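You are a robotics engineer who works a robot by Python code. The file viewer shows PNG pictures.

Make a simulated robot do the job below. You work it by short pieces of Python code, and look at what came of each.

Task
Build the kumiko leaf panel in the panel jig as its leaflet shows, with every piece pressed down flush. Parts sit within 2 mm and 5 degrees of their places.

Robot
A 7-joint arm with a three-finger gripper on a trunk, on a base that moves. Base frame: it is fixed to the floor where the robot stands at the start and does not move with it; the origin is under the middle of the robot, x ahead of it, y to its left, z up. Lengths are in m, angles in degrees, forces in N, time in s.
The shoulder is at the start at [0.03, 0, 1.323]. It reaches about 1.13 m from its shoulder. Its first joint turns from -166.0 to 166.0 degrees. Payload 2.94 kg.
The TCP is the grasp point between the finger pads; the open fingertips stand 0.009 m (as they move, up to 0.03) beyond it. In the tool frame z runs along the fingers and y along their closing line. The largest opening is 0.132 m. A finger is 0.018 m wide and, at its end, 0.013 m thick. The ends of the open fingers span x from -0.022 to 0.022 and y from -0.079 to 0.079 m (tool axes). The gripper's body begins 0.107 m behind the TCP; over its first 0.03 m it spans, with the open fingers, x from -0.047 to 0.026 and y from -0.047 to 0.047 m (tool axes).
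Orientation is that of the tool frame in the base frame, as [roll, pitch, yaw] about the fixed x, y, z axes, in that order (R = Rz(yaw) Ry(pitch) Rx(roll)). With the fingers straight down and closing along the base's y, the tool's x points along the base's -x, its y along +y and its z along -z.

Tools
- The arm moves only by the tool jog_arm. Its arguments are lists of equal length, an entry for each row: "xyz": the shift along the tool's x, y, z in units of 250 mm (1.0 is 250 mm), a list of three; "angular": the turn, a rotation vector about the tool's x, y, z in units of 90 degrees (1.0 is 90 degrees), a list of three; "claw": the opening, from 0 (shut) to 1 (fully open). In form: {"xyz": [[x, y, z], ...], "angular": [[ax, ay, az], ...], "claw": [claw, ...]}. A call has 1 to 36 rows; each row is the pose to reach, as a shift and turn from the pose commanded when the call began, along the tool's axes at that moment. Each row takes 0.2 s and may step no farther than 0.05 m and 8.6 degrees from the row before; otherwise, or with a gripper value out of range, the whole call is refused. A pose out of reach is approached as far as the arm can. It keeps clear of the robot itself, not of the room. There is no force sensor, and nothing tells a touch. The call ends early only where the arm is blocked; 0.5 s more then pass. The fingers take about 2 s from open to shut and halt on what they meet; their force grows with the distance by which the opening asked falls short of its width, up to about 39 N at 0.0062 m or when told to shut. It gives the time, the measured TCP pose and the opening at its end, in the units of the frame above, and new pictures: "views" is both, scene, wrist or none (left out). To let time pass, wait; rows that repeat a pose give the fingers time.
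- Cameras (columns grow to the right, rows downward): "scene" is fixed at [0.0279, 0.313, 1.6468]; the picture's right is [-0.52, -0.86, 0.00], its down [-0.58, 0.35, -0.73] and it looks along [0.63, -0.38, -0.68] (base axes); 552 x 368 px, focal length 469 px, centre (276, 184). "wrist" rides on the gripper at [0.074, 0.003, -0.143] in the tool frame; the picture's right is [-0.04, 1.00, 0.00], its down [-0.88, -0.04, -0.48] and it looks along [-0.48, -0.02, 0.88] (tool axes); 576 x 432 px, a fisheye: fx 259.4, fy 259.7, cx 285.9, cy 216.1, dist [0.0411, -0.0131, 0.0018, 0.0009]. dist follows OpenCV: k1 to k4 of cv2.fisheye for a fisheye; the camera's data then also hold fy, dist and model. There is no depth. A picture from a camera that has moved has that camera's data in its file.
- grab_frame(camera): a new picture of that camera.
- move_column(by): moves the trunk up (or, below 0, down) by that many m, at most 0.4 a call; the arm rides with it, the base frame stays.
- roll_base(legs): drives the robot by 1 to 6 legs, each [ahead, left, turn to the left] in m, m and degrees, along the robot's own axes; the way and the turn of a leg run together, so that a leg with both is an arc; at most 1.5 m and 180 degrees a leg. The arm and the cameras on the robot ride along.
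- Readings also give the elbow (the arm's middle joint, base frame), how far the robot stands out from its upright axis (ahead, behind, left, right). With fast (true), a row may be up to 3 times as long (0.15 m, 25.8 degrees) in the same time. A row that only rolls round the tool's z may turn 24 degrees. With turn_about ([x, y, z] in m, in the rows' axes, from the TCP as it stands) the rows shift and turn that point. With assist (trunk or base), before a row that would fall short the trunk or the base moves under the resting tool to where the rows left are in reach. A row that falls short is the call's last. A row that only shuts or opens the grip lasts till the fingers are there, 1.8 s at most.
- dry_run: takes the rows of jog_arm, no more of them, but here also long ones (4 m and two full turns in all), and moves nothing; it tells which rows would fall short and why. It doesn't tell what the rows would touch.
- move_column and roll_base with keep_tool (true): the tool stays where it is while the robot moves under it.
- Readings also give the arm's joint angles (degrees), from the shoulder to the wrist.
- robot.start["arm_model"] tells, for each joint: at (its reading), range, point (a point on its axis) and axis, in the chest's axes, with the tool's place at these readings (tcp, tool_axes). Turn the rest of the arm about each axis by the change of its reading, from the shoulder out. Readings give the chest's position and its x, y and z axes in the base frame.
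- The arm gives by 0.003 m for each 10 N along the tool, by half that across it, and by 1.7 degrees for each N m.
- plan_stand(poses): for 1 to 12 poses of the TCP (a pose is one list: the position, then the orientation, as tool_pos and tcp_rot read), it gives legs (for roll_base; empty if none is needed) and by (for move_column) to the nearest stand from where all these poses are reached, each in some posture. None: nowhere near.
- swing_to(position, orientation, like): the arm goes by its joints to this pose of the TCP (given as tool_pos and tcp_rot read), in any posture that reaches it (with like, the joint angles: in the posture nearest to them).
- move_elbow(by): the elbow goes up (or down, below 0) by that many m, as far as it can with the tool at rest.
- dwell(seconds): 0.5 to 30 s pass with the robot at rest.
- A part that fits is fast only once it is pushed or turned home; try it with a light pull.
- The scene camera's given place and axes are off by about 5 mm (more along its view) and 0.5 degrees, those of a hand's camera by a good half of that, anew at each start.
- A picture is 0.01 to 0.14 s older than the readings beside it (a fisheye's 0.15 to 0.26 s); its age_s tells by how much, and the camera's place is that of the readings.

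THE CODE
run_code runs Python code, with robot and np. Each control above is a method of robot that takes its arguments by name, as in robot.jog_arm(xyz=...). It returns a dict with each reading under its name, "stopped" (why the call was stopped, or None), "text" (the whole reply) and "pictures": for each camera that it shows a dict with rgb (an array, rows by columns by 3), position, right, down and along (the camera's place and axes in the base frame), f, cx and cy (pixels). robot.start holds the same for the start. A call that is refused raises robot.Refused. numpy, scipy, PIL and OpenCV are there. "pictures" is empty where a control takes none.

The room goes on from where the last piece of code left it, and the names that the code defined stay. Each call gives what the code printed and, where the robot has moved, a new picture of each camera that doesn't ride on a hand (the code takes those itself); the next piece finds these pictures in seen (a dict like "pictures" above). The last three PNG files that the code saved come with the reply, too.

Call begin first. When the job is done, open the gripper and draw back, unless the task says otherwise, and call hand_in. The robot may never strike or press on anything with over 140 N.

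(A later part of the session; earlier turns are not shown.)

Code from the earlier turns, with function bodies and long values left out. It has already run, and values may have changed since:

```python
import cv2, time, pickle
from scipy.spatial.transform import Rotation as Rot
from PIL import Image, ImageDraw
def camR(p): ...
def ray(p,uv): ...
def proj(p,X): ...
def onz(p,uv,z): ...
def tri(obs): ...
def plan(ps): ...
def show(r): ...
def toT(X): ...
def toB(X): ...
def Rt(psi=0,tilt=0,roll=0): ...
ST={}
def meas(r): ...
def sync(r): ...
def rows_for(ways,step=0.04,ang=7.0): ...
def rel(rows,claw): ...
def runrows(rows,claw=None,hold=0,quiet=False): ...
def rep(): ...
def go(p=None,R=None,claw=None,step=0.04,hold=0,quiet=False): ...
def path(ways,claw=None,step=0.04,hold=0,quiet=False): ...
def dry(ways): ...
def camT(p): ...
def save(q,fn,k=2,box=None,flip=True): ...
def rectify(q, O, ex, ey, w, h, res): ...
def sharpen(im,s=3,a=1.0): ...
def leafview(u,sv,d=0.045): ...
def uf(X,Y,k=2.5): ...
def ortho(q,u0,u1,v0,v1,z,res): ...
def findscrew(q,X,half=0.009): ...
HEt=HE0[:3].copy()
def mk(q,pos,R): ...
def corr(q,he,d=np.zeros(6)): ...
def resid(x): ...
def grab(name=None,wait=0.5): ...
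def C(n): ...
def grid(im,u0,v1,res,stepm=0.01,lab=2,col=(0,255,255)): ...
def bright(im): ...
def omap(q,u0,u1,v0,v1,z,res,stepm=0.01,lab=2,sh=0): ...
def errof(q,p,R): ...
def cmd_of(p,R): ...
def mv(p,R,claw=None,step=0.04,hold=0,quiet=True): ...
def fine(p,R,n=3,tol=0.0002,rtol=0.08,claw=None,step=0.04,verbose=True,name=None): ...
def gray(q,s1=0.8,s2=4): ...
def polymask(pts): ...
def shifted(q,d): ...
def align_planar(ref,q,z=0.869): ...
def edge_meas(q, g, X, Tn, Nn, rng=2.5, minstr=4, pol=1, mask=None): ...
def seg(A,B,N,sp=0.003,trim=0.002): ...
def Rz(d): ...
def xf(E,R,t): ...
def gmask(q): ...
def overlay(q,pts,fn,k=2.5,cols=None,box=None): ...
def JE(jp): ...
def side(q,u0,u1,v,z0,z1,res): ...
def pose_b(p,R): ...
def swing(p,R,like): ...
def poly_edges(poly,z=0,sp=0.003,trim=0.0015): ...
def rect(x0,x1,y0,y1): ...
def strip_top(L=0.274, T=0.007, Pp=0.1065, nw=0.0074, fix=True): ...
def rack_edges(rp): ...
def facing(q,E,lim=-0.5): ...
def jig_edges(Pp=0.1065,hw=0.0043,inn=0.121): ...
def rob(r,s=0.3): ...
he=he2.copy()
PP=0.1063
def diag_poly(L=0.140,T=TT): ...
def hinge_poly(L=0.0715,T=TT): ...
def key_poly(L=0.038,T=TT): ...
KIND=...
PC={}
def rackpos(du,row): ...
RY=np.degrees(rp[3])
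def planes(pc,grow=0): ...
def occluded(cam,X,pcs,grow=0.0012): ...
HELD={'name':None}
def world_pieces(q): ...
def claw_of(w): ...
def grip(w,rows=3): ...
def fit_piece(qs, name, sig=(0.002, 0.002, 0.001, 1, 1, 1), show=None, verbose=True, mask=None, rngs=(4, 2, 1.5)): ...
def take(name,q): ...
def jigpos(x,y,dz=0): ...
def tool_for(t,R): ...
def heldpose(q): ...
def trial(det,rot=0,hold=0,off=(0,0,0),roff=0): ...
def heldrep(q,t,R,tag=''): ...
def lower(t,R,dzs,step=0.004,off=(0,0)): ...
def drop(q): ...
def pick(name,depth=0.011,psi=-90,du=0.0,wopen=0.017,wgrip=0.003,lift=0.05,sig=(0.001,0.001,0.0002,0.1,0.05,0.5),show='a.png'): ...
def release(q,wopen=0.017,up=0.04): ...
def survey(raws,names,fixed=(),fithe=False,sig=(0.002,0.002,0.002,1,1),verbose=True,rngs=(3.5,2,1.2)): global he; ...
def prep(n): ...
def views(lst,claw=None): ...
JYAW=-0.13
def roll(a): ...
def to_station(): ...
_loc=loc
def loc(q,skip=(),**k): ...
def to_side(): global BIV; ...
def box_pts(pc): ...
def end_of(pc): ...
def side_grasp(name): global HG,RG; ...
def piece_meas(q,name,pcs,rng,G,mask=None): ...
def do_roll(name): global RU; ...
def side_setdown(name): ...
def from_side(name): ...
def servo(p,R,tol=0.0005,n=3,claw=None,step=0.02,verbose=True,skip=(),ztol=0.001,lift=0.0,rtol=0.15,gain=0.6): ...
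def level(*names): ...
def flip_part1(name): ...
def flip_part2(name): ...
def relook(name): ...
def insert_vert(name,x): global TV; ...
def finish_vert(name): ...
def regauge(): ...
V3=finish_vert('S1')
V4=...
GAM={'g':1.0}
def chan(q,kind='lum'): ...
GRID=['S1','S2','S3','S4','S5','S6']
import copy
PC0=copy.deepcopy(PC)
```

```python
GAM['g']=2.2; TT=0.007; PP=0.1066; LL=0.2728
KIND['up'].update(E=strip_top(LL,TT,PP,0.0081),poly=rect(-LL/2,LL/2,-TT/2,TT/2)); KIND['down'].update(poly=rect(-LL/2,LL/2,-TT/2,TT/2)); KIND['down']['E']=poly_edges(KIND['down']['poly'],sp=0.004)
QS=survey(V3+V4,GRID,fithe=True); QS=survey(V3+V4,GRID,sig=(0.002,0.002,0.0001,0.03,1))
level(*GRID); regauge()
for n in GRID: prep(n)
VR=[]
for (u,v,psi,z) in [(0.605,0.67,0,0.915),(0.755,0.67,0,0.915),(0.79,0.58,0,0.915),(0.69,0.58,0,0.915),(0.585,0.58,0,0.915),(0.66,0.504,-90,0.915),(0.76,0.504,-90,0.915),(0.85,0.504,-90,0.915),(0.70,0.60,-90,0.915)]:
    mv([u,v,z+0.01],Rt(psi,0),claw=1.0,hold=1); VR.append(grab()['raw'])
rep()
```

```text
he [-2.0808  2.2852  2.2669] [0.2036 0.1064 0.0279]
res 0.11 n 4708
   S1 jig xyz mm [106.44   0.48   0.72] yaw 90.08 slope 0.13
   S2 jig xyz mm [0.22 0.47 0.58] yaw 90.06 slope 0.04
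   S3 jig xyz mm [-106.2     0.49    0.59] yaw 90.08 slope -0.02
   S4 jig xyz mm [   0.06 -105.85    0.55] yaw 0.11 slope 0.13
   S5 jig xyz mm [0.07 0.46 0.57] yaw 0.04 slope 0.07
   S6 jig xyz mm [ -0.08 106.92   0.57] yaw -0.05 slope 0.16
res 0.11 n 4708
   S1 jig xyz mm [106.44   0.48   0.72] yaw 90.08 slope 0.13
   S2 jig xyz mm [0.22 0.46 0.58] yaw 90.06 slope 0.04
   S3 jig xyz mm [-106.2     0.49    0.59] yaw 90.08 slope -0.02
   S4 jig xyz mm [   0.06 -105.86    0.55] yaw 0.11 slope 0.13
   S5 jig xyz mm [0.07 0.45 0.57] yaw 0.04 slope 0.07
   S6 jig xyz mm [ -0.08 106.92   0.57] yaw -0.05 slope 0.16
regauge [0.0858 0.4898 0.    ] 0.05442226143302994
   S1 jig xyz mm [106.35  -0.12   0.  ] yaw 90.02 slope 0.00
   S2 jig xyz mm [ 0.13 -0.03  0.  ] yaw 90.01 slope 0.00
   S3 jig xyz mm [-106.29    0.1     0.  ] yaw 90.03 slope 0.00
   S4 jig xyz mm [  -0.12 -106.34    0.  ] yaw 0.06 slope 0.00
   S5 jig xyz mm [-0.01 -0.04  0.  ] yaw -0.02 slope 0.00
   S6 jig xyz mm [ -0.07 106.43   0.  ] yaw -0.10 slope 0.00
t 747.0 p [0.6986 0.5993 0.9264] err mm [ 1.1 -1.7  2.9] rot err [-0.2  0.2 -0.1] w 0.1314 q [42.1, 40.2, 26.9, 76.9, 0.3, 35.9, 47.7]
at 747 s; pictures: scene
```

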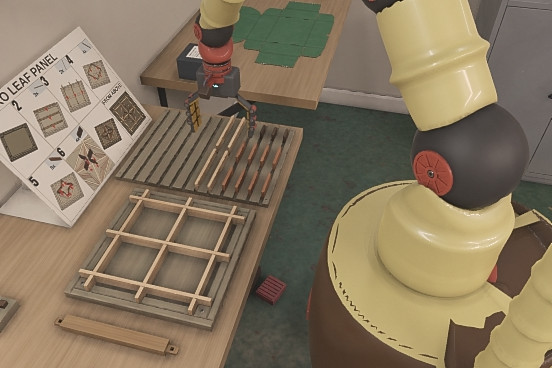

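```python
PP=0.10635
def CC(r): o=corr(r,he); o['raw']=r; return o
ZR=0.8803
def boost(im,g=0.6): return (255*(im/255.)**g).astype(np.uint8)
a=omap(CC(VR[3]),0.645,0.735,0.475,0.56,ZR,0.0001,0.005,2,1.0); b=grid(boost(sharpen(ortho(CC(VR[2]),0.755,0.815,0.475,0.56,ZR,0.0001),10,1.0)),0.755,0.56,0.0001,0.005,2)
Image.fromarray(np.hstack([a,b])).save('a.png')
a=omap(CC(VR[5]),0.54,0.63,0.445,0.56,ZR,0.0001,0.005,2,1.0); b=grid(boost(sharpen(ortho(CC(VR[7]),0.755,0.815,0.445,0.56,ZR,0.0001),10,1.0)),0.755,0.56,0.0001,0.005,2)
Image.fromarray(np.hstack([a,b])).save('b.png')
Image.fromarray(omap(CC(VR[0]),0.53,0.69,0.57,0.63,ZR,0.0001,0.005,2,1.0)).save('c.png')
```

```text
at 747 s; pictures: a.png, b.png, c.png
```

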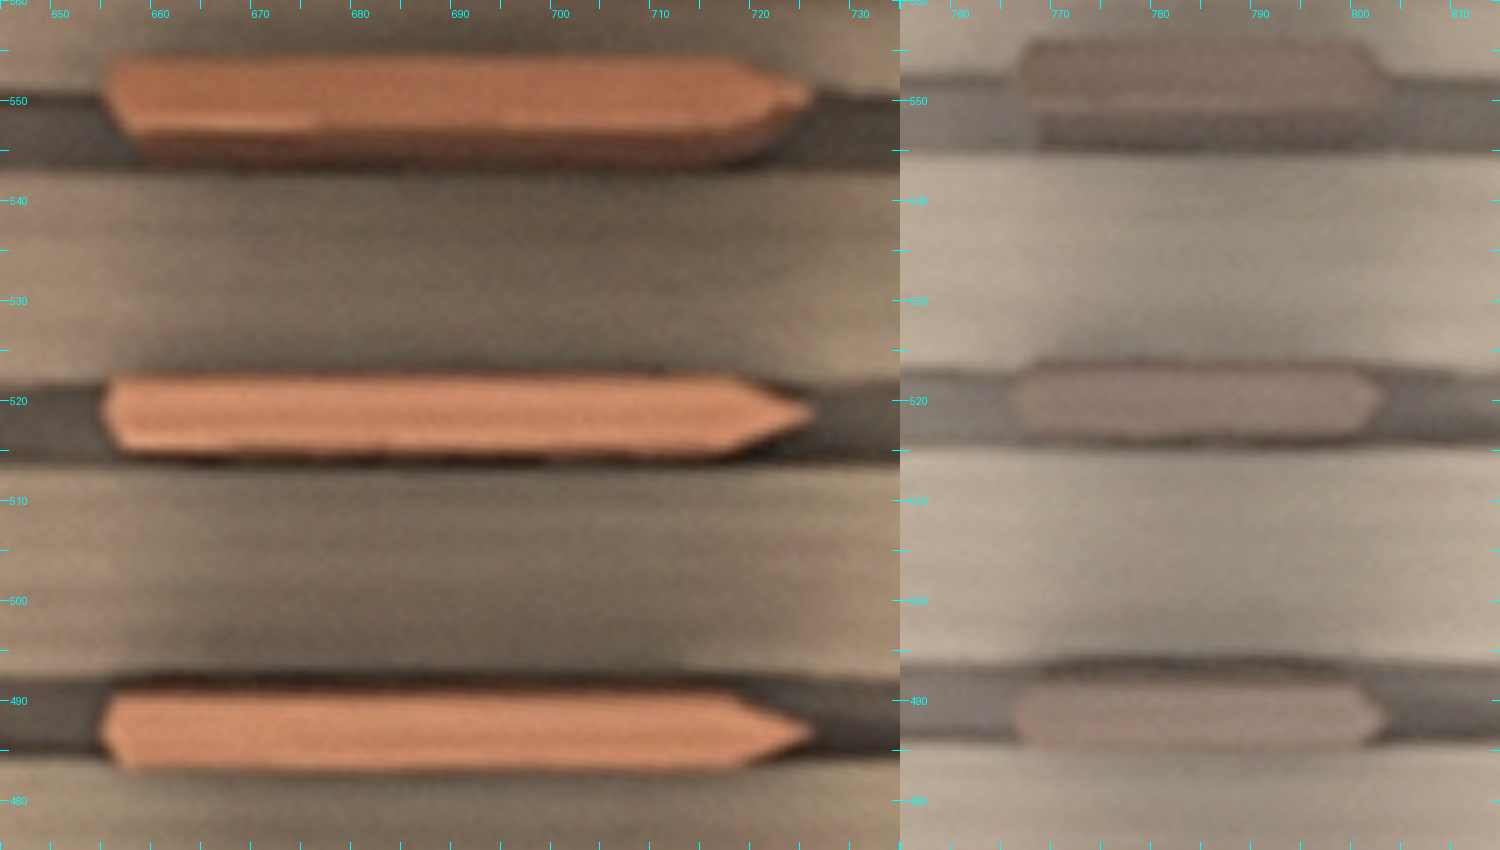

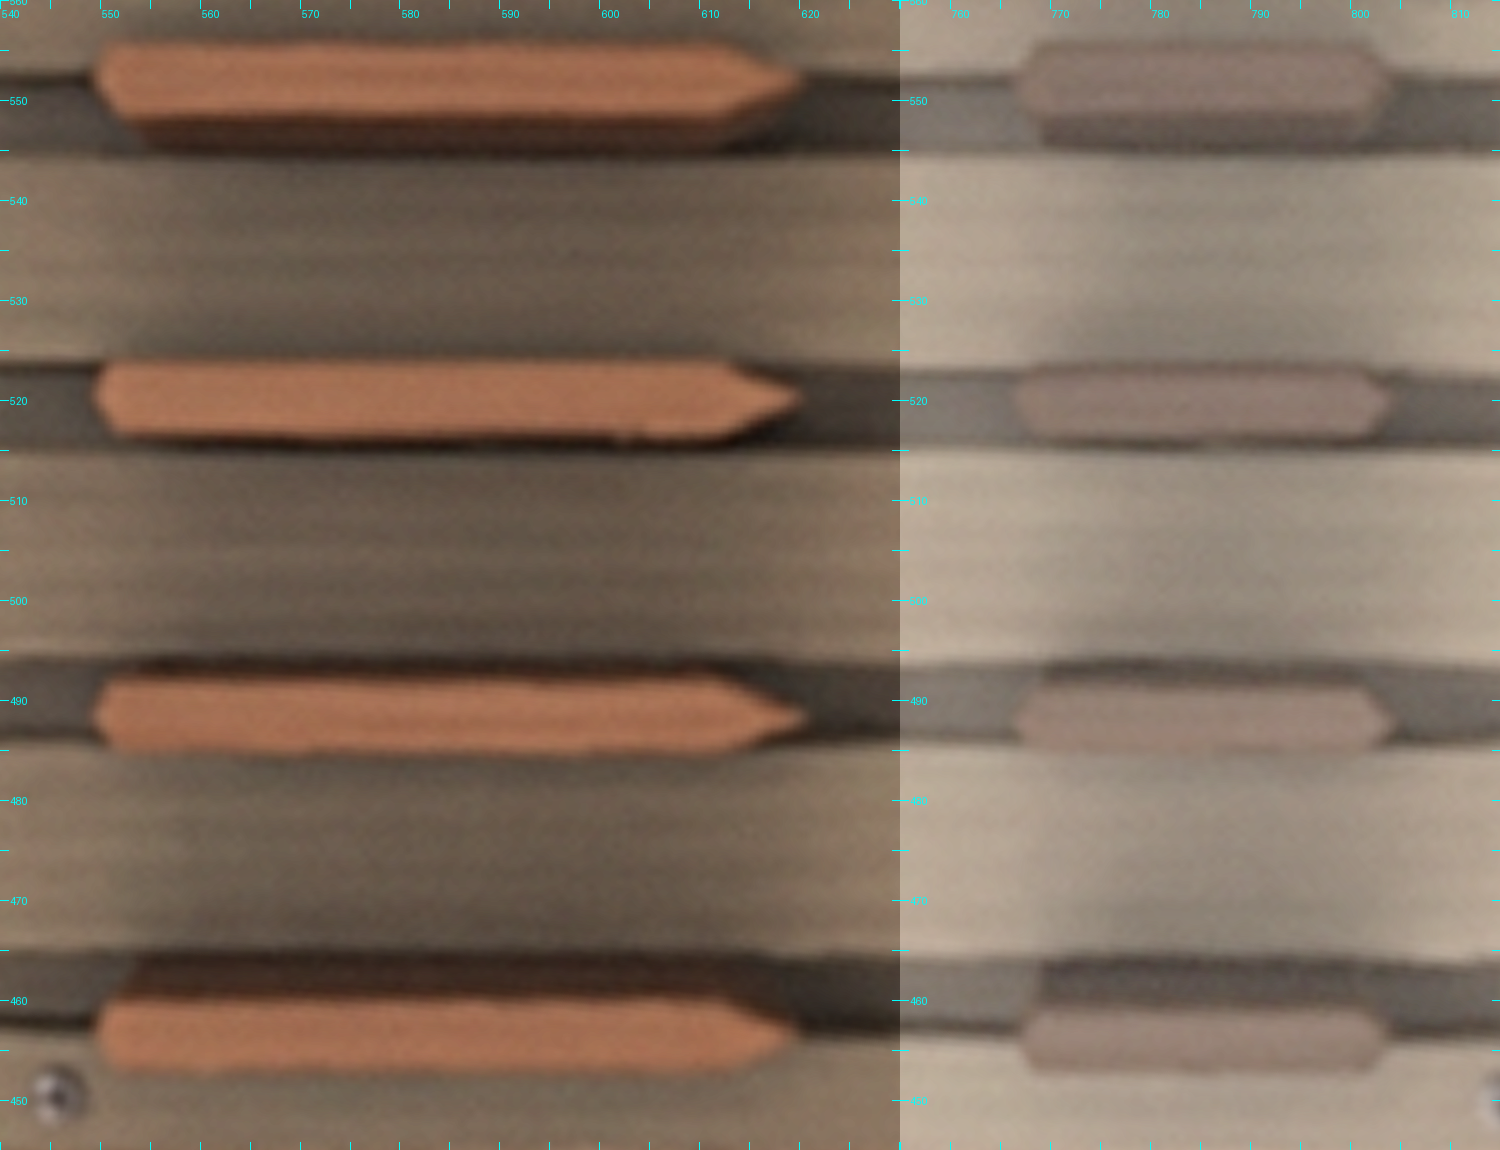

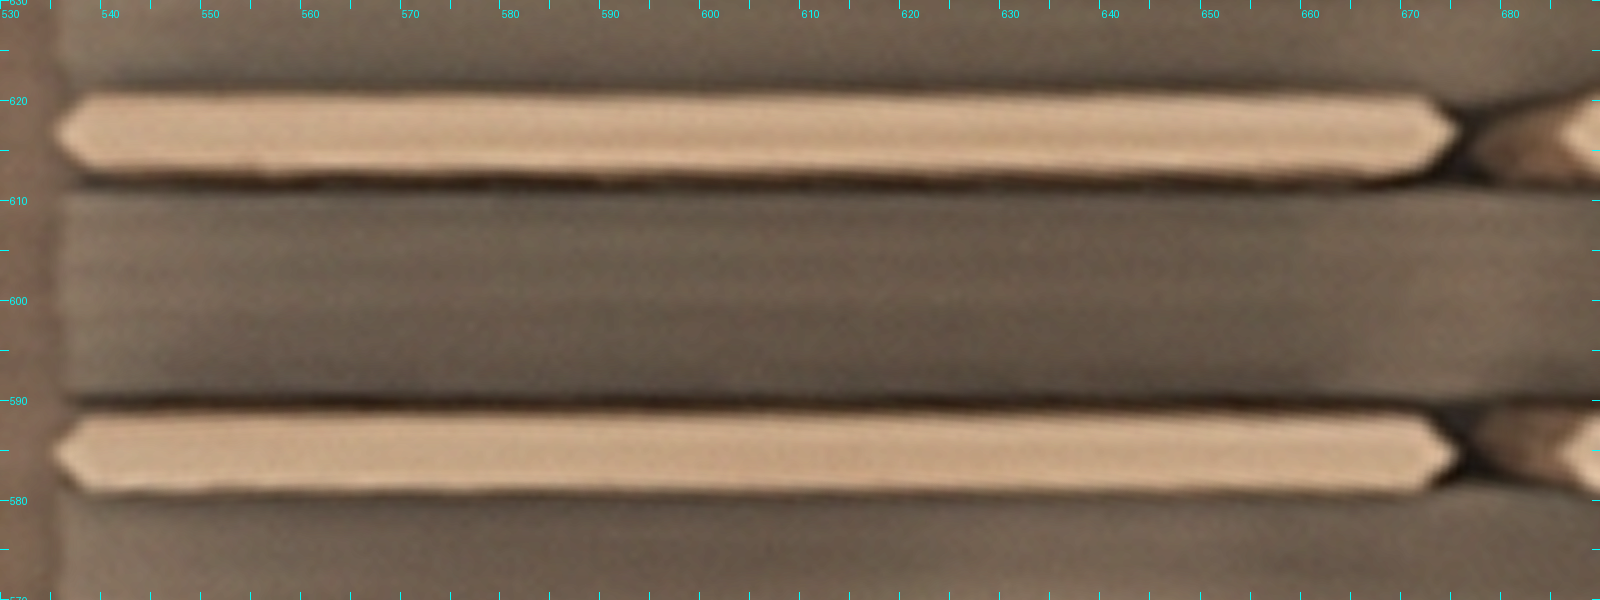

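```python
HEND={}
for i in range(8):
    n='H%d'%(i+1); e=PC[n]['t']+[-0.034,0,0]
    psi=-90
    R=Rt(psi,8); cam=R@(HEt+he[:3]); p=np.r_[e[:2]-cam[:2],0.905]
    mv(p,R,claw=1.0); HEND[n]=grab()
tiles=[]
for i in range(8):
    n='H%d'%(i+1); e=PC[n]['t']+[-0.034,0,0]
    tiles.append(sharpen(ortho(HEND[n],e[0]-0.008,e[0]+0.012,e[1]-0.008,e[1]+0.008,ZR,0.00005),20,1.0))
Image.fromarray(np.vstack([np.hstack(tiles[0::2]),np.hstack(tiles[1::2])])).save('a.png'); save(HEND['H8'],'b.png',2.5)
```

```text
at 761 s; pictures: scene, a.png, b.png
```

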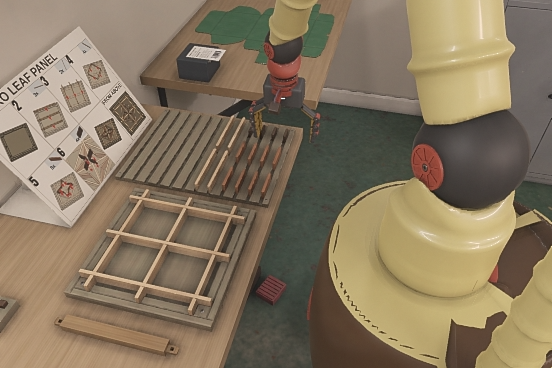

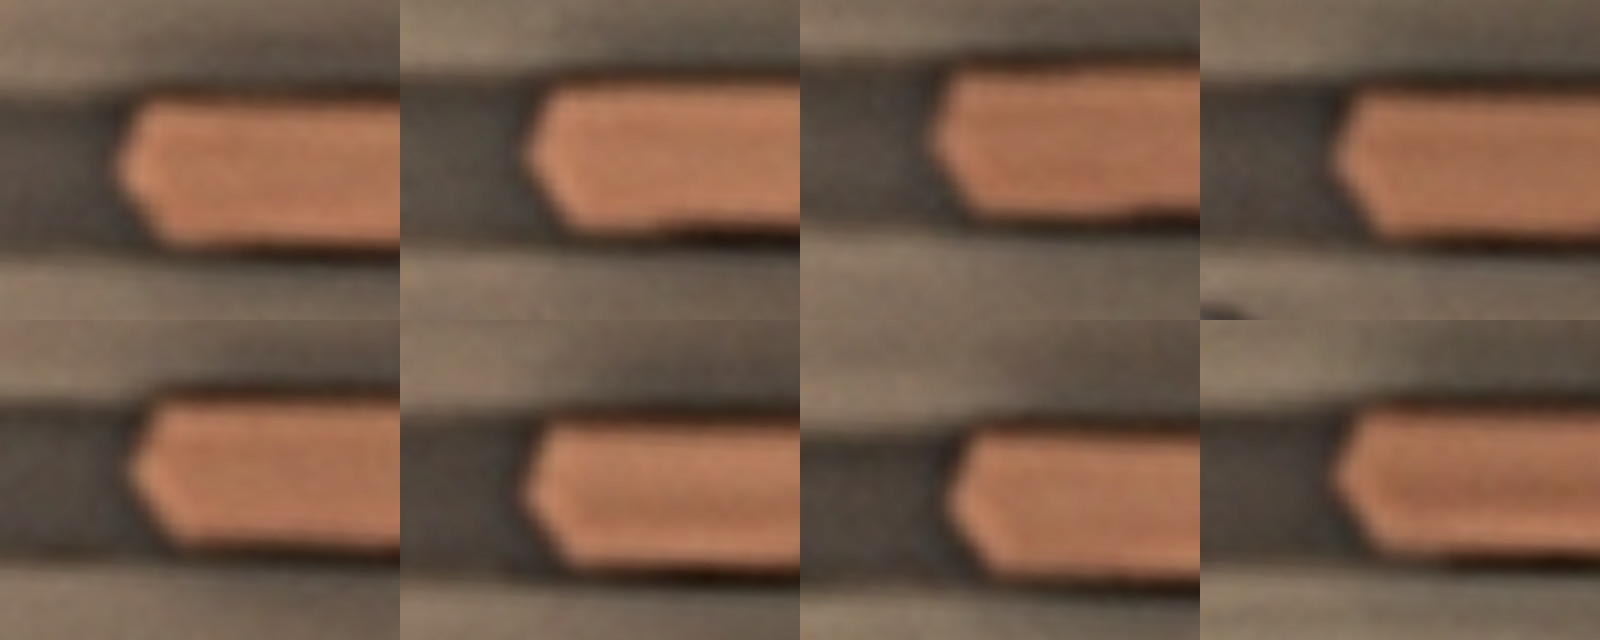

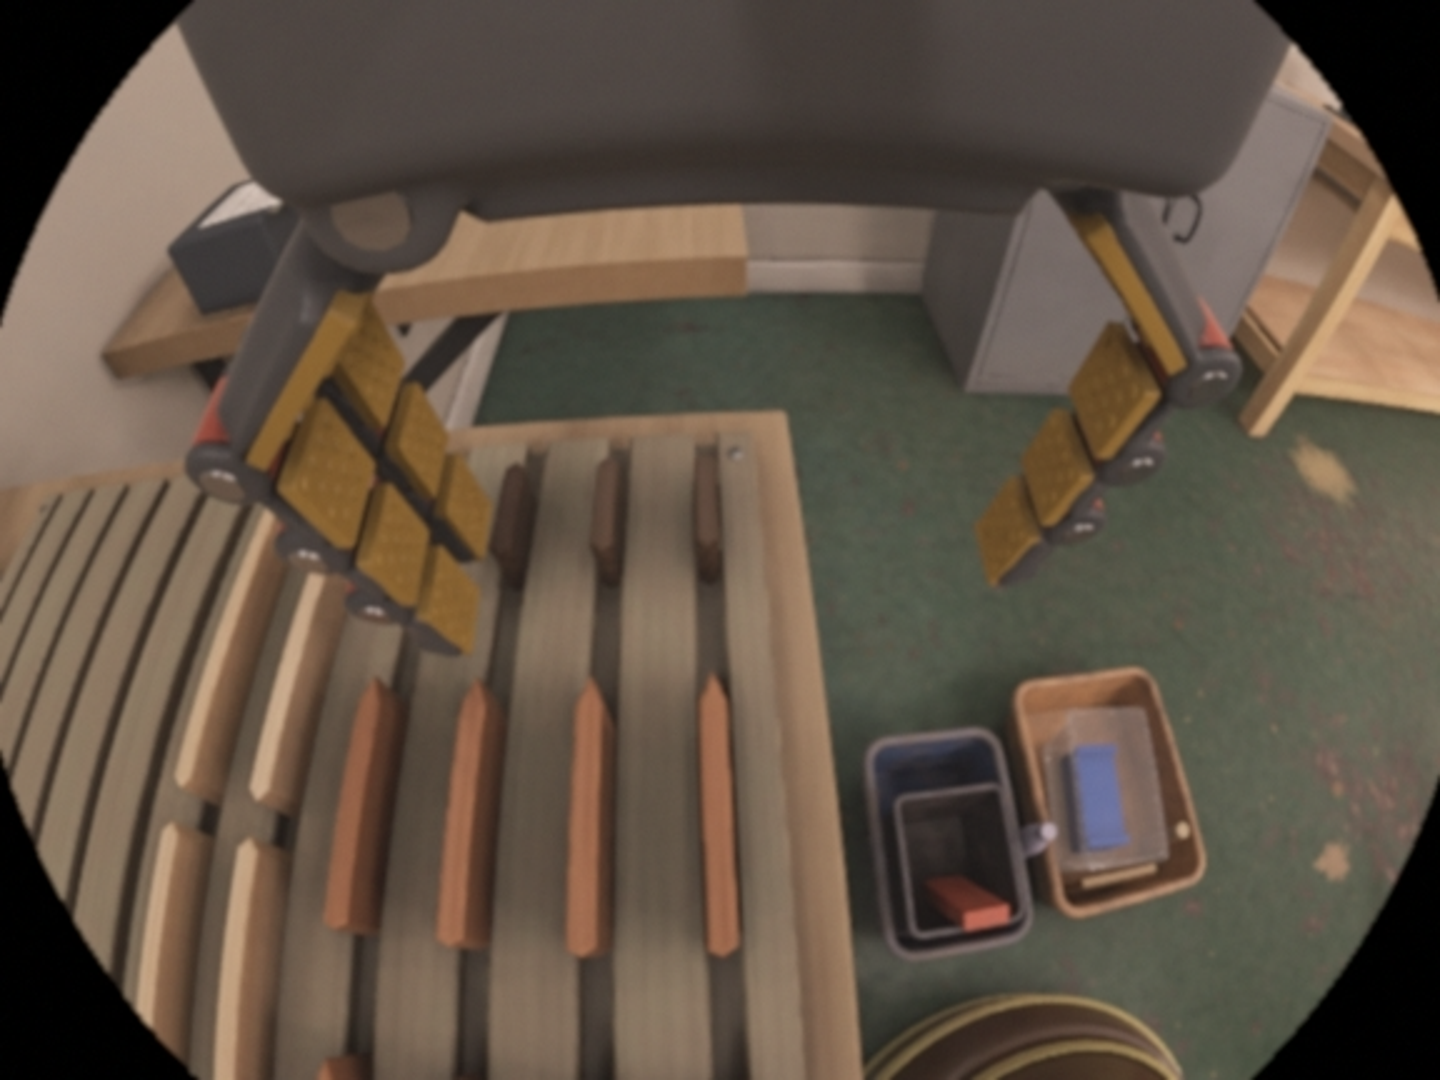

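```python
def hinge_poly(L=0.0722,T=TT,hand=1):
    h=T/2; a,b=(0.00234,0.00145)[::hand]
    return [(-L/2,0),(-L/2+a,-h),(L/2-0.00845,-h),(L/2,0),(L/2-0.00845,h),(-L/2+b,h)]
def key_poly(L=0.038,T=TT): h=T/2; return [(-L/2,0),(-L/2+0.00234,-h),(L/2-h,-h),(L/2,0),(L/2-h,h),(-L/2+0.00234,h)]
def poly_edges2(poly,sp):
    poly=np.array(poly,float); E=[]
    for a,b in zip(poly,np.roll(poly,-1,0)):
        t=b-a;L=np.linalg.norm(t);t/=L
        if L>0.012: E.append(seg([*a,0],[*b,0],[t[1],-t[0],0],sp=sp,trim=0.002))
        else:
            for fr in((0.4,0.5,0.6) if L<0.006 else (0.15,0.25,0.35,0.45,0.55) if abs(a[1])>1e-4 else (0.85,0.75,0.65,0.55,0.45)): E.append(np.array([[*(a+t*L*fr),0,*t,0,t[1],-t[0],0]]))
    return np.vstack(E)
def setkind(k,poly,ch,sp): KIND[k]=dict(poly=poly,ch=ch,E=poly_edges2(poly,sp))
def chan(q,kind='lum'):
    f=255*(q['rgb'].astype(np.float32)/255)**2.2
    if kind=='lum': g=f.mean(2)
    elif kind=='or': g=2*(f[...,0]-0.8*f[...,1])
    elif kind=='key': g=12*(f[...,0]-1.3*f[...,1])
    return cv2.GaussianBlur(g,(0,0),0.5)
setkind('diag',diag_poly(0.140,TT),'lum',0.004); setkind('hinge',hinge_poly(),'or',0.002); setkind('hingeM',hinge_poly(hand=-1),'or',0.002); setkind('key',key_poly(),'key',0.0015)
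DN=['D1','D2','D3','D4'];HN=['H%d'%i for i in range(1,9)];KN=['K1','K2','K3','K4']
RAWS=VR+[HEND[n]['raw'] for n in('H1','H2','H7','H8')]
QS=survey(RAWS,DN+HN+KN,sig=(0.002,0.001,0.0005,0.05,0.3),verbose=False)
def shape_res(QS,names):
    out={}
    for q in QS:
        G={}
        for n in names:
            o=piece_meas(q,n,PC,1.5,G)
            if o is None: continue
            X,m,nn,Xl=o; dist=np.linalg.norm(X-q['position'],axis=1); d=X-q['position']; steep=np.hypot(d[:,0],d[:,1])<0.45*np.abs(d[:,2])
            r_=((m-proj(q,X))*nn).sum(1)*dist/259.4*1000
            for xl,rr,s_ in zip(Xl,r_,steep):
                if s_: out.setdefault('side' if abs(xl[1])>0.00345 else 'end+' if xl[0]>0 else 'end-',[]).append(rr)
    return {k:(round(np.median(v),3),round(np.std(v),3),len(v)) for k,v in out.items()}
for ns in(DN,HN,KN):
    print(shape_res(QS,ns))
    for n in ns: print(n,PC[n]['t'],np.degrees(np.arctan2(PC[n]['R'][1,0],PC[n]['R'][0,0])).round(2))
q=QS[7]; G={}; overlay(q,[np.vstack([proj(q,xf(KIND[PC[n]['kind']]['E'],PC[n]['R'],PC[n]['t'])[:,:3]) for n in KN+HN]),np.vstack([piece_meas(q,n,PC,1.5,G)[1] for n in KN])],'a.png',k=5,box=(400,650,1100,1080))
```

```text
{'end-': (np.float64(0.128), np.float64(0.197), 66), 'side': (np.float64(-0.119), np.float64(0.116), 695), 'end+': (np.float64(0.131), np.float64(0.161), 72)}
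D1 [0.6049 0.6174 0.8801] -0.1
D2 [0.7563 0.6171 0.88  ] -0.14
D3 [0.6048 0.5852 0.8798] -0.12
D4 [0.7564 0.5849 0.8797] -0.17
{'end-': (np.float64(-0.203), np.float64(0.152), 218), 'side': (np.float64(-0.203), np.float64(0.142), 1813), 'end+': (np.float64(-0.3), np.float64(0.144), 347)}
H1 [0.5844 0.5529 0.8795] -0.1
H2 [0.6908 0.5527 0.8794] -0.11
H3 [0.5842 0.5205 0.8793] -0.13
H4 [0.6907 0.5201 0.8793] -0.11
H5 [0.5842 0.488  0.8793] -0.13
H6 [0.6907 0.4877 0.8792] -0.11
H7 [0.5841 0.4556 0.8792] -0.07
H8 [0.6906 0.4552 0.8792] -0.07
{'end-': (np.float64(0.058), np.float64(0.368), 66), 'side': (np.float64(-0.128), np.float64(0.363), 341), 'end+': (np.float64(0.264), np.float64(0.379), 54)}
K1 [0.7863 0.5524 0.8799] 0.01
K2 [0.7865 0.52   0.8803] 0.17
K3 [0.7867 0.4874 0.8799] -0.1
K4 [0.7864 0.4549 0.8801] -0.06
at 761 s; pictures: a.png
```

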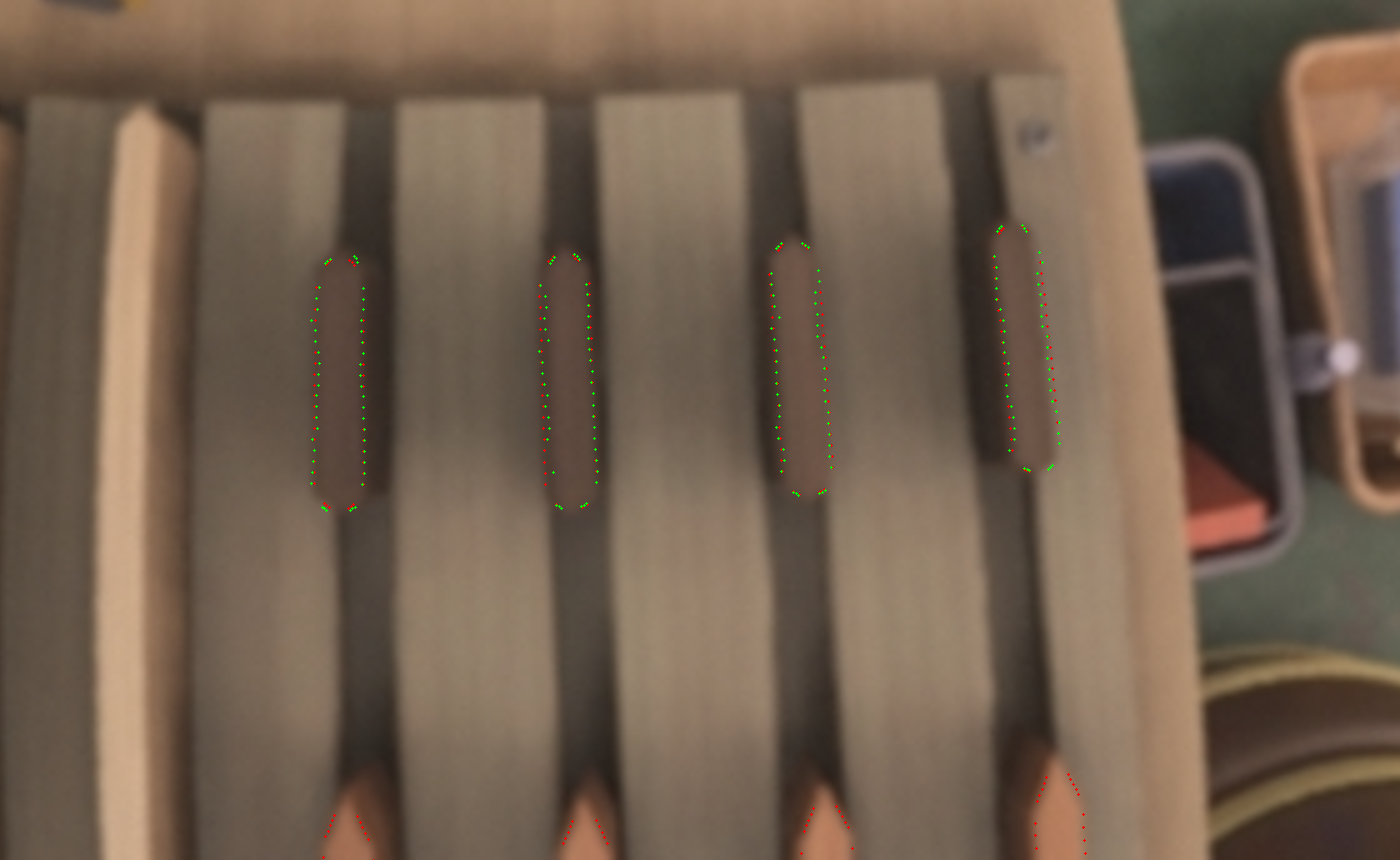

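```python
def reset_rack():
    for i,n in enumerate(DN): PC[n].update(R=Rz(RY),t=rackpos((-0.0752,0.0752)[i%2],7+i//2))
    for i,n in enumerate(HN): PC[n].update(R=Rz(RY),t=rackpos((-0.0955,0.0102)[i%2],9+i//2))
    for i,n in enumerate(KN): PC[n].update(R=Rz(RY),t=rackpos(0.1052,9+i))
SH={'diag':[0.140,0.007],'hinge':[0.0715,0.0067],'key':[0.038,0.007]}
for it in range(3):
    setkind('diag',diag_poly(*SH['diag']),'lum',0.004); setkind('hinge',hinge_poly(*SH['hinge']),'or',0.002); setkind('key',key_poly(*SH['key']),'key',0.0015)
    reset_rack()
    QS=survey(RAWS,DN+HN+KN,sig=(0.002,0.00002,0.00002,0.005,0.01),verbose=False,rngs=(2.5,1.2))
    for k,ns,fac in(('diag',DN,(0.707,0.707)),('hinge',HN,(0.88,0.383)),('key',KN,(0.83,0.707))):
        out={}
        for q in QS:
            G={}
            for n in ns:
                o=piece_meas(q,n,PC,1.5,G)
                if o is None: continue
                X,m,nn,Xl=o; d=X-q['position']; steep=np.hypot(d[:,0],d[:,1])<0.45*np.abs(d[:,2]); r_=((m-proj(q,X))*nn).sum(1)*np.linalg.norm(d,axis=1)/259.4
                for xl,rr,s_ in zip(Xl,r_,steep):
                    if s_: out.setdefault('side' if abs(xl[1])>SH[k][1]/2-1e-5 else 'end+' if xl[0]>0 else 'end-',[]).append(rr)
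        md={a:np.median(b) for a,b in out.items()}
        SH[k][0]+=md['end-']/fac[0]+md['end+']/fac[1]; SH[k][1]+=2*md['side']
    print({k:(np.array(v)*1000).round(2) for k,v in SH.items()})
for n in DN+HN+KN: print(n,(PC[n]['t']*1000).round(2),end='; ')
print(np.array([(q['tp']-CC(q['raw'])['tp'])*1000 for q in QS]).round(2))
```

```text
{'diag': array([139.57,   6.7 ]), 'hinge': array([70.76,  6.51]), 'key': array([38.04,  6.64])}
{'diag': array([139.39,   6.71]), 'hinge': array([70.76,  6.51]), 'key': array([38.07,  6.61])}
{'diag': array([139.34,   6.71]), 'hinge': array([70.76,  6.51]), 'key': array([38.05,  6.62])}
D1 [605.23 616.6  880.6 ]; D2 [755.53 616.31 880.6 ]; D3 [605.19 584.59 880.6 ]; D4 [755.49 584.29 880.59]; H1 [585.01 552.57 880.6 ]; H2 [690.17 552.37 880.59]; H3 [584.98 520.54 880.6 ]; H4 [690.12 520.3  880.59]; H5 [585.   488.51 880.6 ]; H6 [690.09 488.31 880.59]; H7 [584.95 456.47 880.59]; H8 [690.07 456.26 880.59]; K1 [785.02 552.16 880.6 ]; K2 [785.16 520.12 880.6 ]; K3 [785.23 488.07 880.6 ]; K4 [785.12 456.   880.61]; [[ 0.08 -0.08  0.03]
 [-0.09  0.06  1.8 ]
 [ 0.61 -0.09 -0.13]
 [-0.58  1.67  0.75]
 [-0.55 -0.86  0.47]
 [ 0.34  0.4   0.86]
 [-0.13  1.77  0.84]
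 [-0.07  0.2  -0.56]
 [ 0.69 -0.36  0.65]
 [ 0.42  0.64  2.26]
 [-0.16 -0.04  0.66]
 [-0.17  0.36  0.73]
 [-0.28  0.26  0.74]]
at 761 s; pictures: none, as the robot has not moved
```

```python
setkind('hingeM',hinge_poly(*SH['hinge'],hand=-1),'or',0.002)
for n in DN+HN+KN: PC[n]['t'][2]=0.8799
def loc(q,skip=(),**k):
    jig=q['tp'][0]<0.52
    k.setdefault('kinds',('up','down','diag') if jig else ('diag','hinge','key'))
    return _loc(q,skip=list(skip)+[n for n,v in PC.items() if (v['t'][0]<0.52)!=jig],**k)
def lower(t,R,dzs,step=0.004,off=(0,0),thr=2.2):
    for dz in dzs:
        p,Rr=tool_for(t+R@np.array([off[0],off[1],dz])/1000,R); mv(p,Rr,step=step); q=loc(grab(),sp=0.001); e,er=heldrep(q,t,R,'dz %g'%dz)
        if e[2]-dz>thr: print('blocked'); break
    return q,e
def diag_target(sx,sy):
    yaw=45 if sx*sy<0 else 135
    return jigpos(sx*PP/2,sy*PP/2),Rz(yaw+JYAW)
def carry(T,R,h=0.05):
    p,Rr=tool_for(T+[0,0,h],R); mv(p,Rr)
mv([0.62,0.62,0.96],Rt(-90,0),claw=claw_of(0.017),hold=3)
q=pick('D1',depth=0.011,wgrip=0.0,lift=0.045); print(HELD)
TD,RD=diag_target(-1,1); carry(TD,RD)
p,R=tool_for(TD+[0,0,0.0265],RD); q=servo(p,R,tol=0.00025,n=8,rtol=0.12); heldrep(q,TD,RD); fit_piece(q,'D1',sig=(0.001,0.001,0.0002,0.1,0.05,0.5),show='b.png')
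```

```text
at grasp (array([-0.0001,  0.0002,  0.0006]), array([ 0.1975, -0.0283,  0.0551]))
w 0.007
fit D1 n 32 res 0.27 d [-0.15 -0.81  0.07] [-0.   -0.   -0.23] sd [0.18 0.08 0.18] [0.1  0.05 0.08] t [ 0.0007 -0.0002  0.0144]
{'name': 'D1', 'R': array([[-1.    , -0.0038,  0.0016],
       [-0.0038,  1.    , -0.0039],
       [-0.0016, -0.0039, -1.    ]]), 't': array([ 0.0007, -0.0002,  0.0144])}
  servo 0 [-0.    0.11  0.75] [ 0.11 -0.09  0.27] n 486 res 0.10 yawbias 0.13
  servo 1 [-0.19 -0.44 -0.12] [ 0.14 -0.08  0.07] n 486 res 0.10 yawbias 0.32
  servo 2 [-0.19 -0.51 -0.1 ] [ 0.15 -0.07  0.07] n 486 res 0.10 yawbias 0.32
  servo 3 [-0.19 -0.5  -0.09] [ 0.15 -0.07  0.07] n 486 res 0.10 yawbias 0.32
  servo 4 [0.35 0.32 0.37] [ 0.19 -0.08  0.07] n 484 res 0.10 yawbias 0.32
  servo 5 [-0.35  0.09 -0.05] [ 0.2  -0.04  0.07] n 483 res 0.10 yawbias 0.32
  servo 6 [ 0.14  0.04 -0.44] [ 0.2  -0.04  0.07] n 483 res 0.10 yawbias 0.32
 piece off mm [-0.18  0.05 26.95] deg [-0.11  0.17 -0.07] w 0.007 res 0.10
fit D1 n 36 res 0.28 d [ 0.38  0.46 -0.11] [-0.    0.01  0.22] sd [0.15 0.07 0.17] [0.1  0.05 0.07] t [0.0003 0.0002 0.0145]
at 785 s; pictures: scene, a.png, b.png
```

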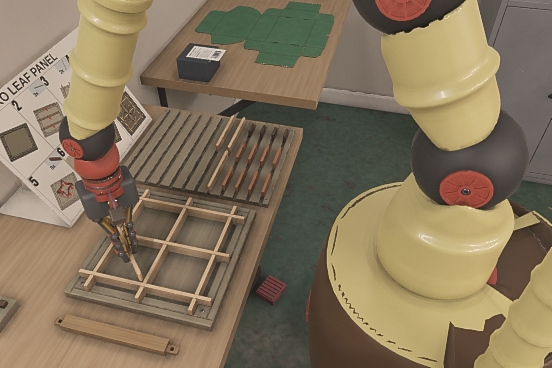

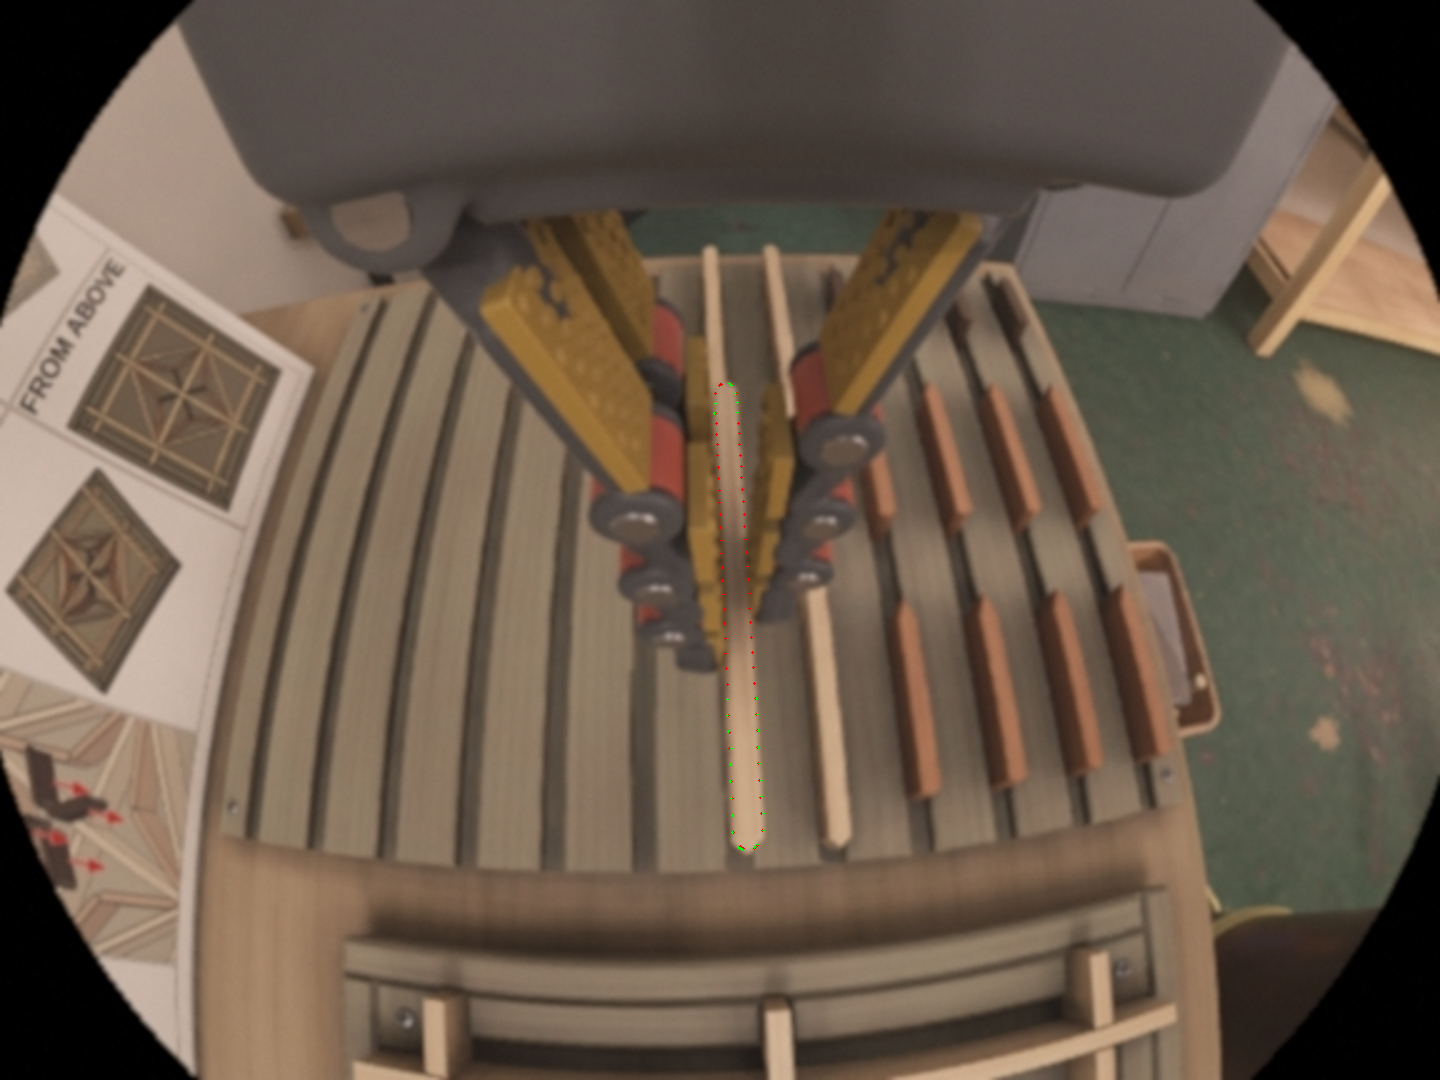

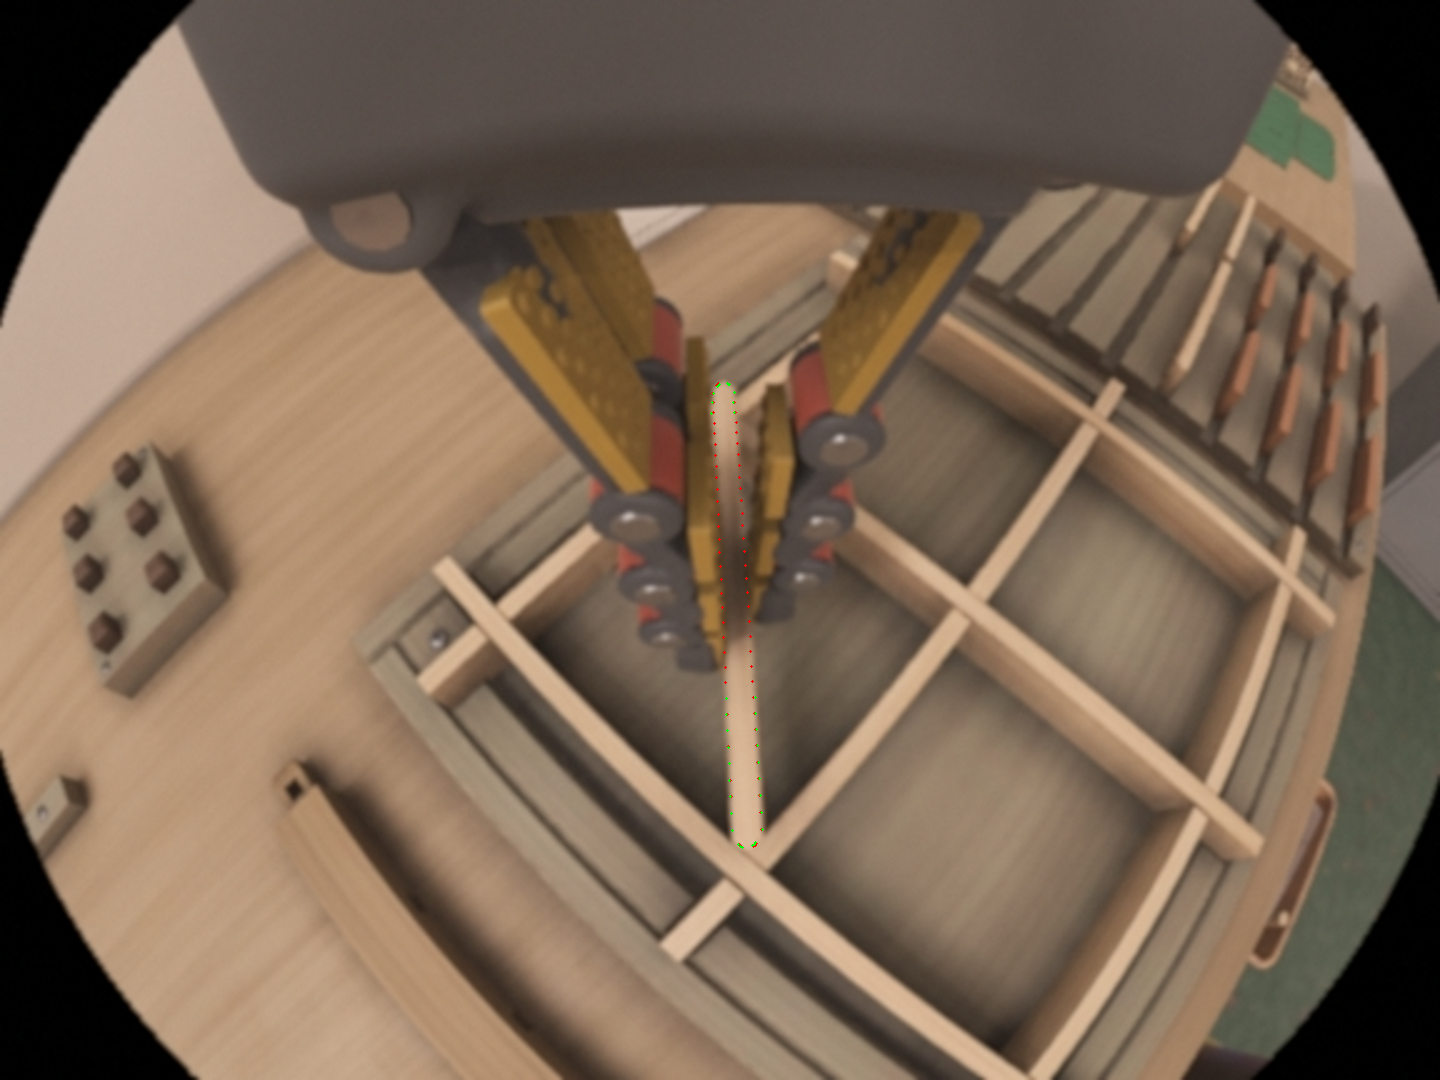

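```python
def snap_held():
    R=HELD['R']; pit=np.degrees(np.arcsin(R[2,0]*np.sign(R[0,0]))); base=np.diag([-1.,1,-1]) if R[0,0]<0 else np.diag([1.,-1,-1])
    HELD['R']=Rot.from_euler('y',-pit,degrees=True).as_matrix()@base; HELD['t'][1]=0.0002
print(HELD['R']); snap_held(); HELD['t'][0]=0.0006; print(HELD)
def enter(T,R,tol=0.25,tries=6,top=24.0,dither=((0,0),(0,0),(0.3,0),(-0.3,0),(0,0.3),(0,-0.3)),off=(0,0),ytol=0.12):
    for k in range(tries):
        o=np.array(dither[k%len(dither)])+off
        p,Rr=tool_for(T+R@np.array([o[0],o[1],top+1.5])/1000,R); q=servo(p,Rr,tol=tol/1000,n=8,rtol=ytol,verbose=False,ztol=0.0008,step=0.005); heldrep(q,T,R,'try %d hover'%k)
        q,e=lower(T,R,[top-2.5],off=o,thr=1.3,step=0.004)
        if e[2]<top-1.2:
            q,e=lower(T,R,[top-5.5],off=o,thr=1.5)
            if e[2]<top-4: return True,q,e
        go(ST['p']+[0,0,0.004],ST['R'],quiet=True)
    return False,q,e
ok,q,e=enter(TD,RD,tries=2); print(ok); save(q,'a.png',2.5)
```

```text
[[-1.      0.      0.0014]
 [ 0.      1.     -0.0039]
 [-0.0014 -0.0039 -1.    ]]
{'name': 'D1', 'R': array([[-1.    ,  0.    ,  0.0014],
       [ 0.    ,  1.    ,  0.    ],
       [-0.0014,  0.    , -1.    ]]), 't': array([0.0006, 0.0002, 0.0145])}
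try 0 hover piece off mm [-0.21 -0.13 25.02] deg [-0.16 -0.04 -0.05] w 0.007 res 0.10
dz 21.5 piece off mm [-0.29 -0.41 21.56] deg [-0.16 -0.03 -0.09] w 0.007 res 0.12
dz 18.5 piece off mm [-0.6  -0.05 18.32] deg [-0.18 -0.05 -0.09] w 0.007 res 0.11
True
at 798 s; pictures: scene, a.png
```

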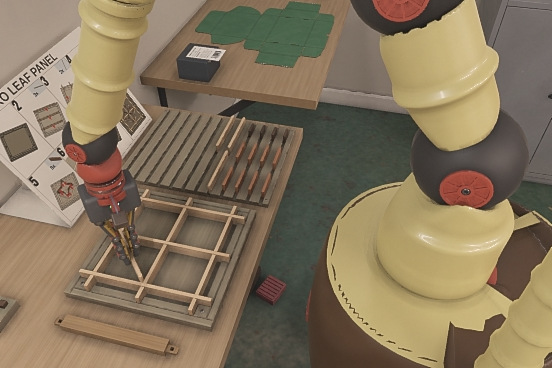

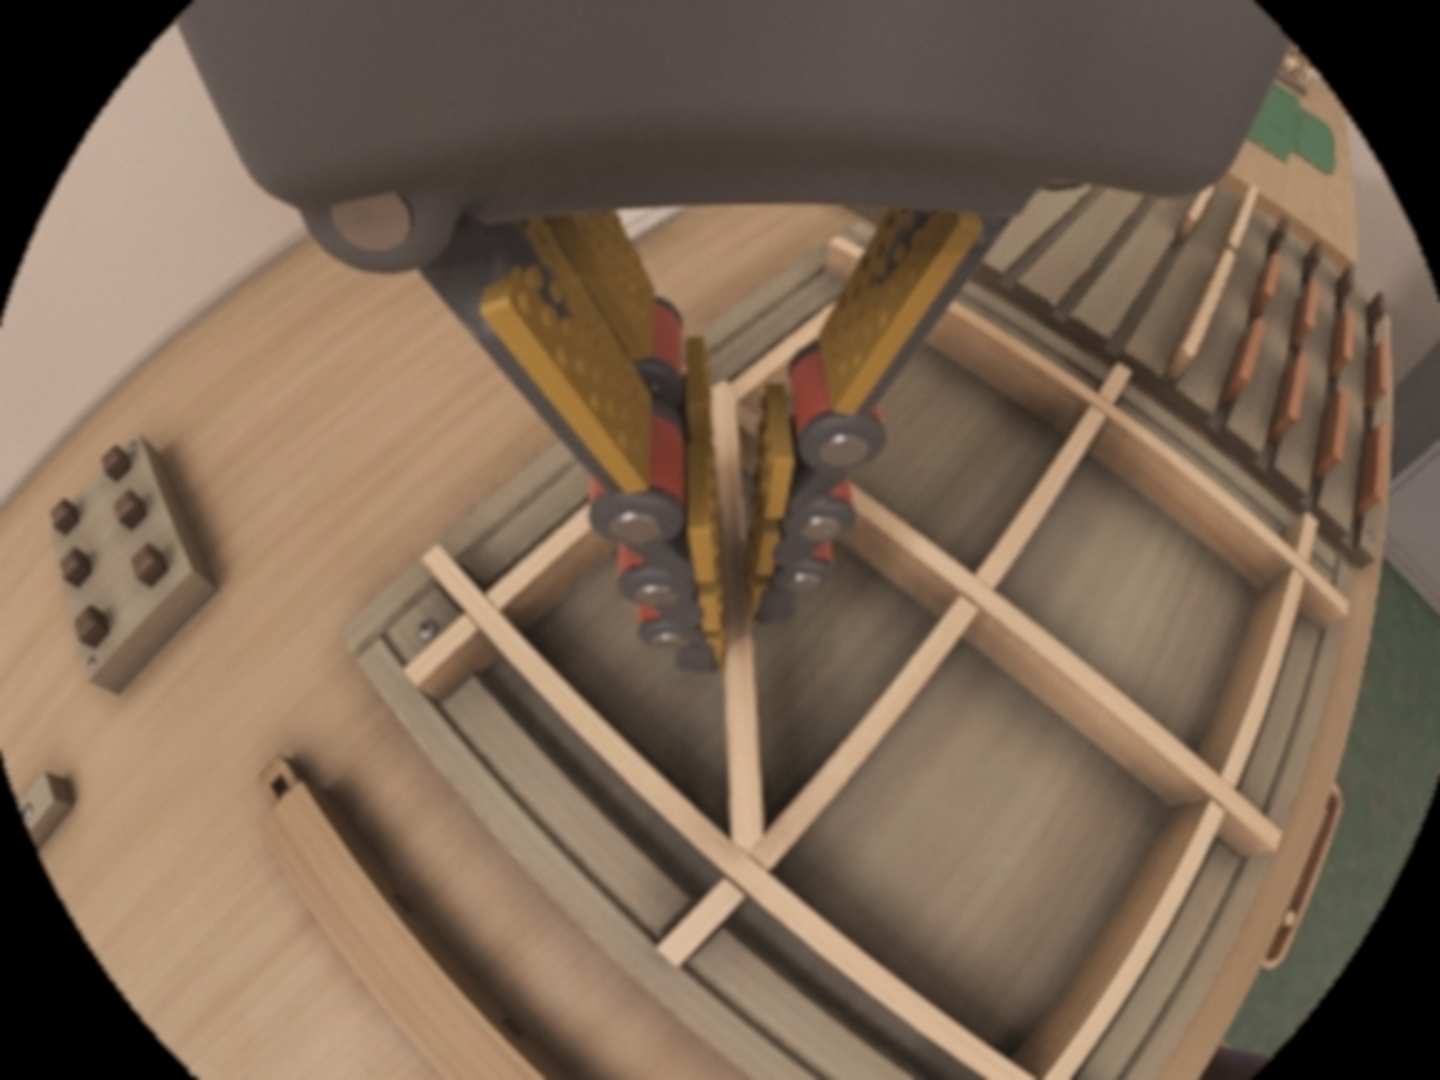

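```python
q,e=lower(TD,RD,[14,10,6,3,0],thr=3)
q,e=lower(TD,RD,[-3]); q,e=lower(TD,RD,[-6]); save(q,'a.png',2.5)
```

```text
dz 14 piece off mm [-0.13  0.09 14.46] deg [-0.19 -0.01 -0.09] w 0.007 res 0.11
dz 10 piece off mm [ 0.19 -0.04 10.38] deg [-0.18 -0.04 -0.09] w 0.007 res 0.12
dz 6 piece off mm [-0.63 -0.06  5.81] deg [-0.22  0.01 -0.09] w 0.007 res 0.13
dz 3 piece off mm [-0.58  0.09  2.55] deg [-0.23 -0.03 -0.1 ] w 0.007 res 0.14
dz 0 piece off mm [ 0.1  -0.11 -0.15] deg [-0.23 -0.02 -0.1 ] w 0.007 res 0.15
dz -3 piece off mm [ 0.08  0.15 -0.3 ] deg [-0.23  0.1  -0.03] w 0.007 res 0.14
blocked
dz -6 piece off mm [ 0.12  0.23 -0.36] deg [-0.19  0.1  -0.05] w 0.007 res 0.15
blocked
at 806 s; pictures: scene, a.png
```

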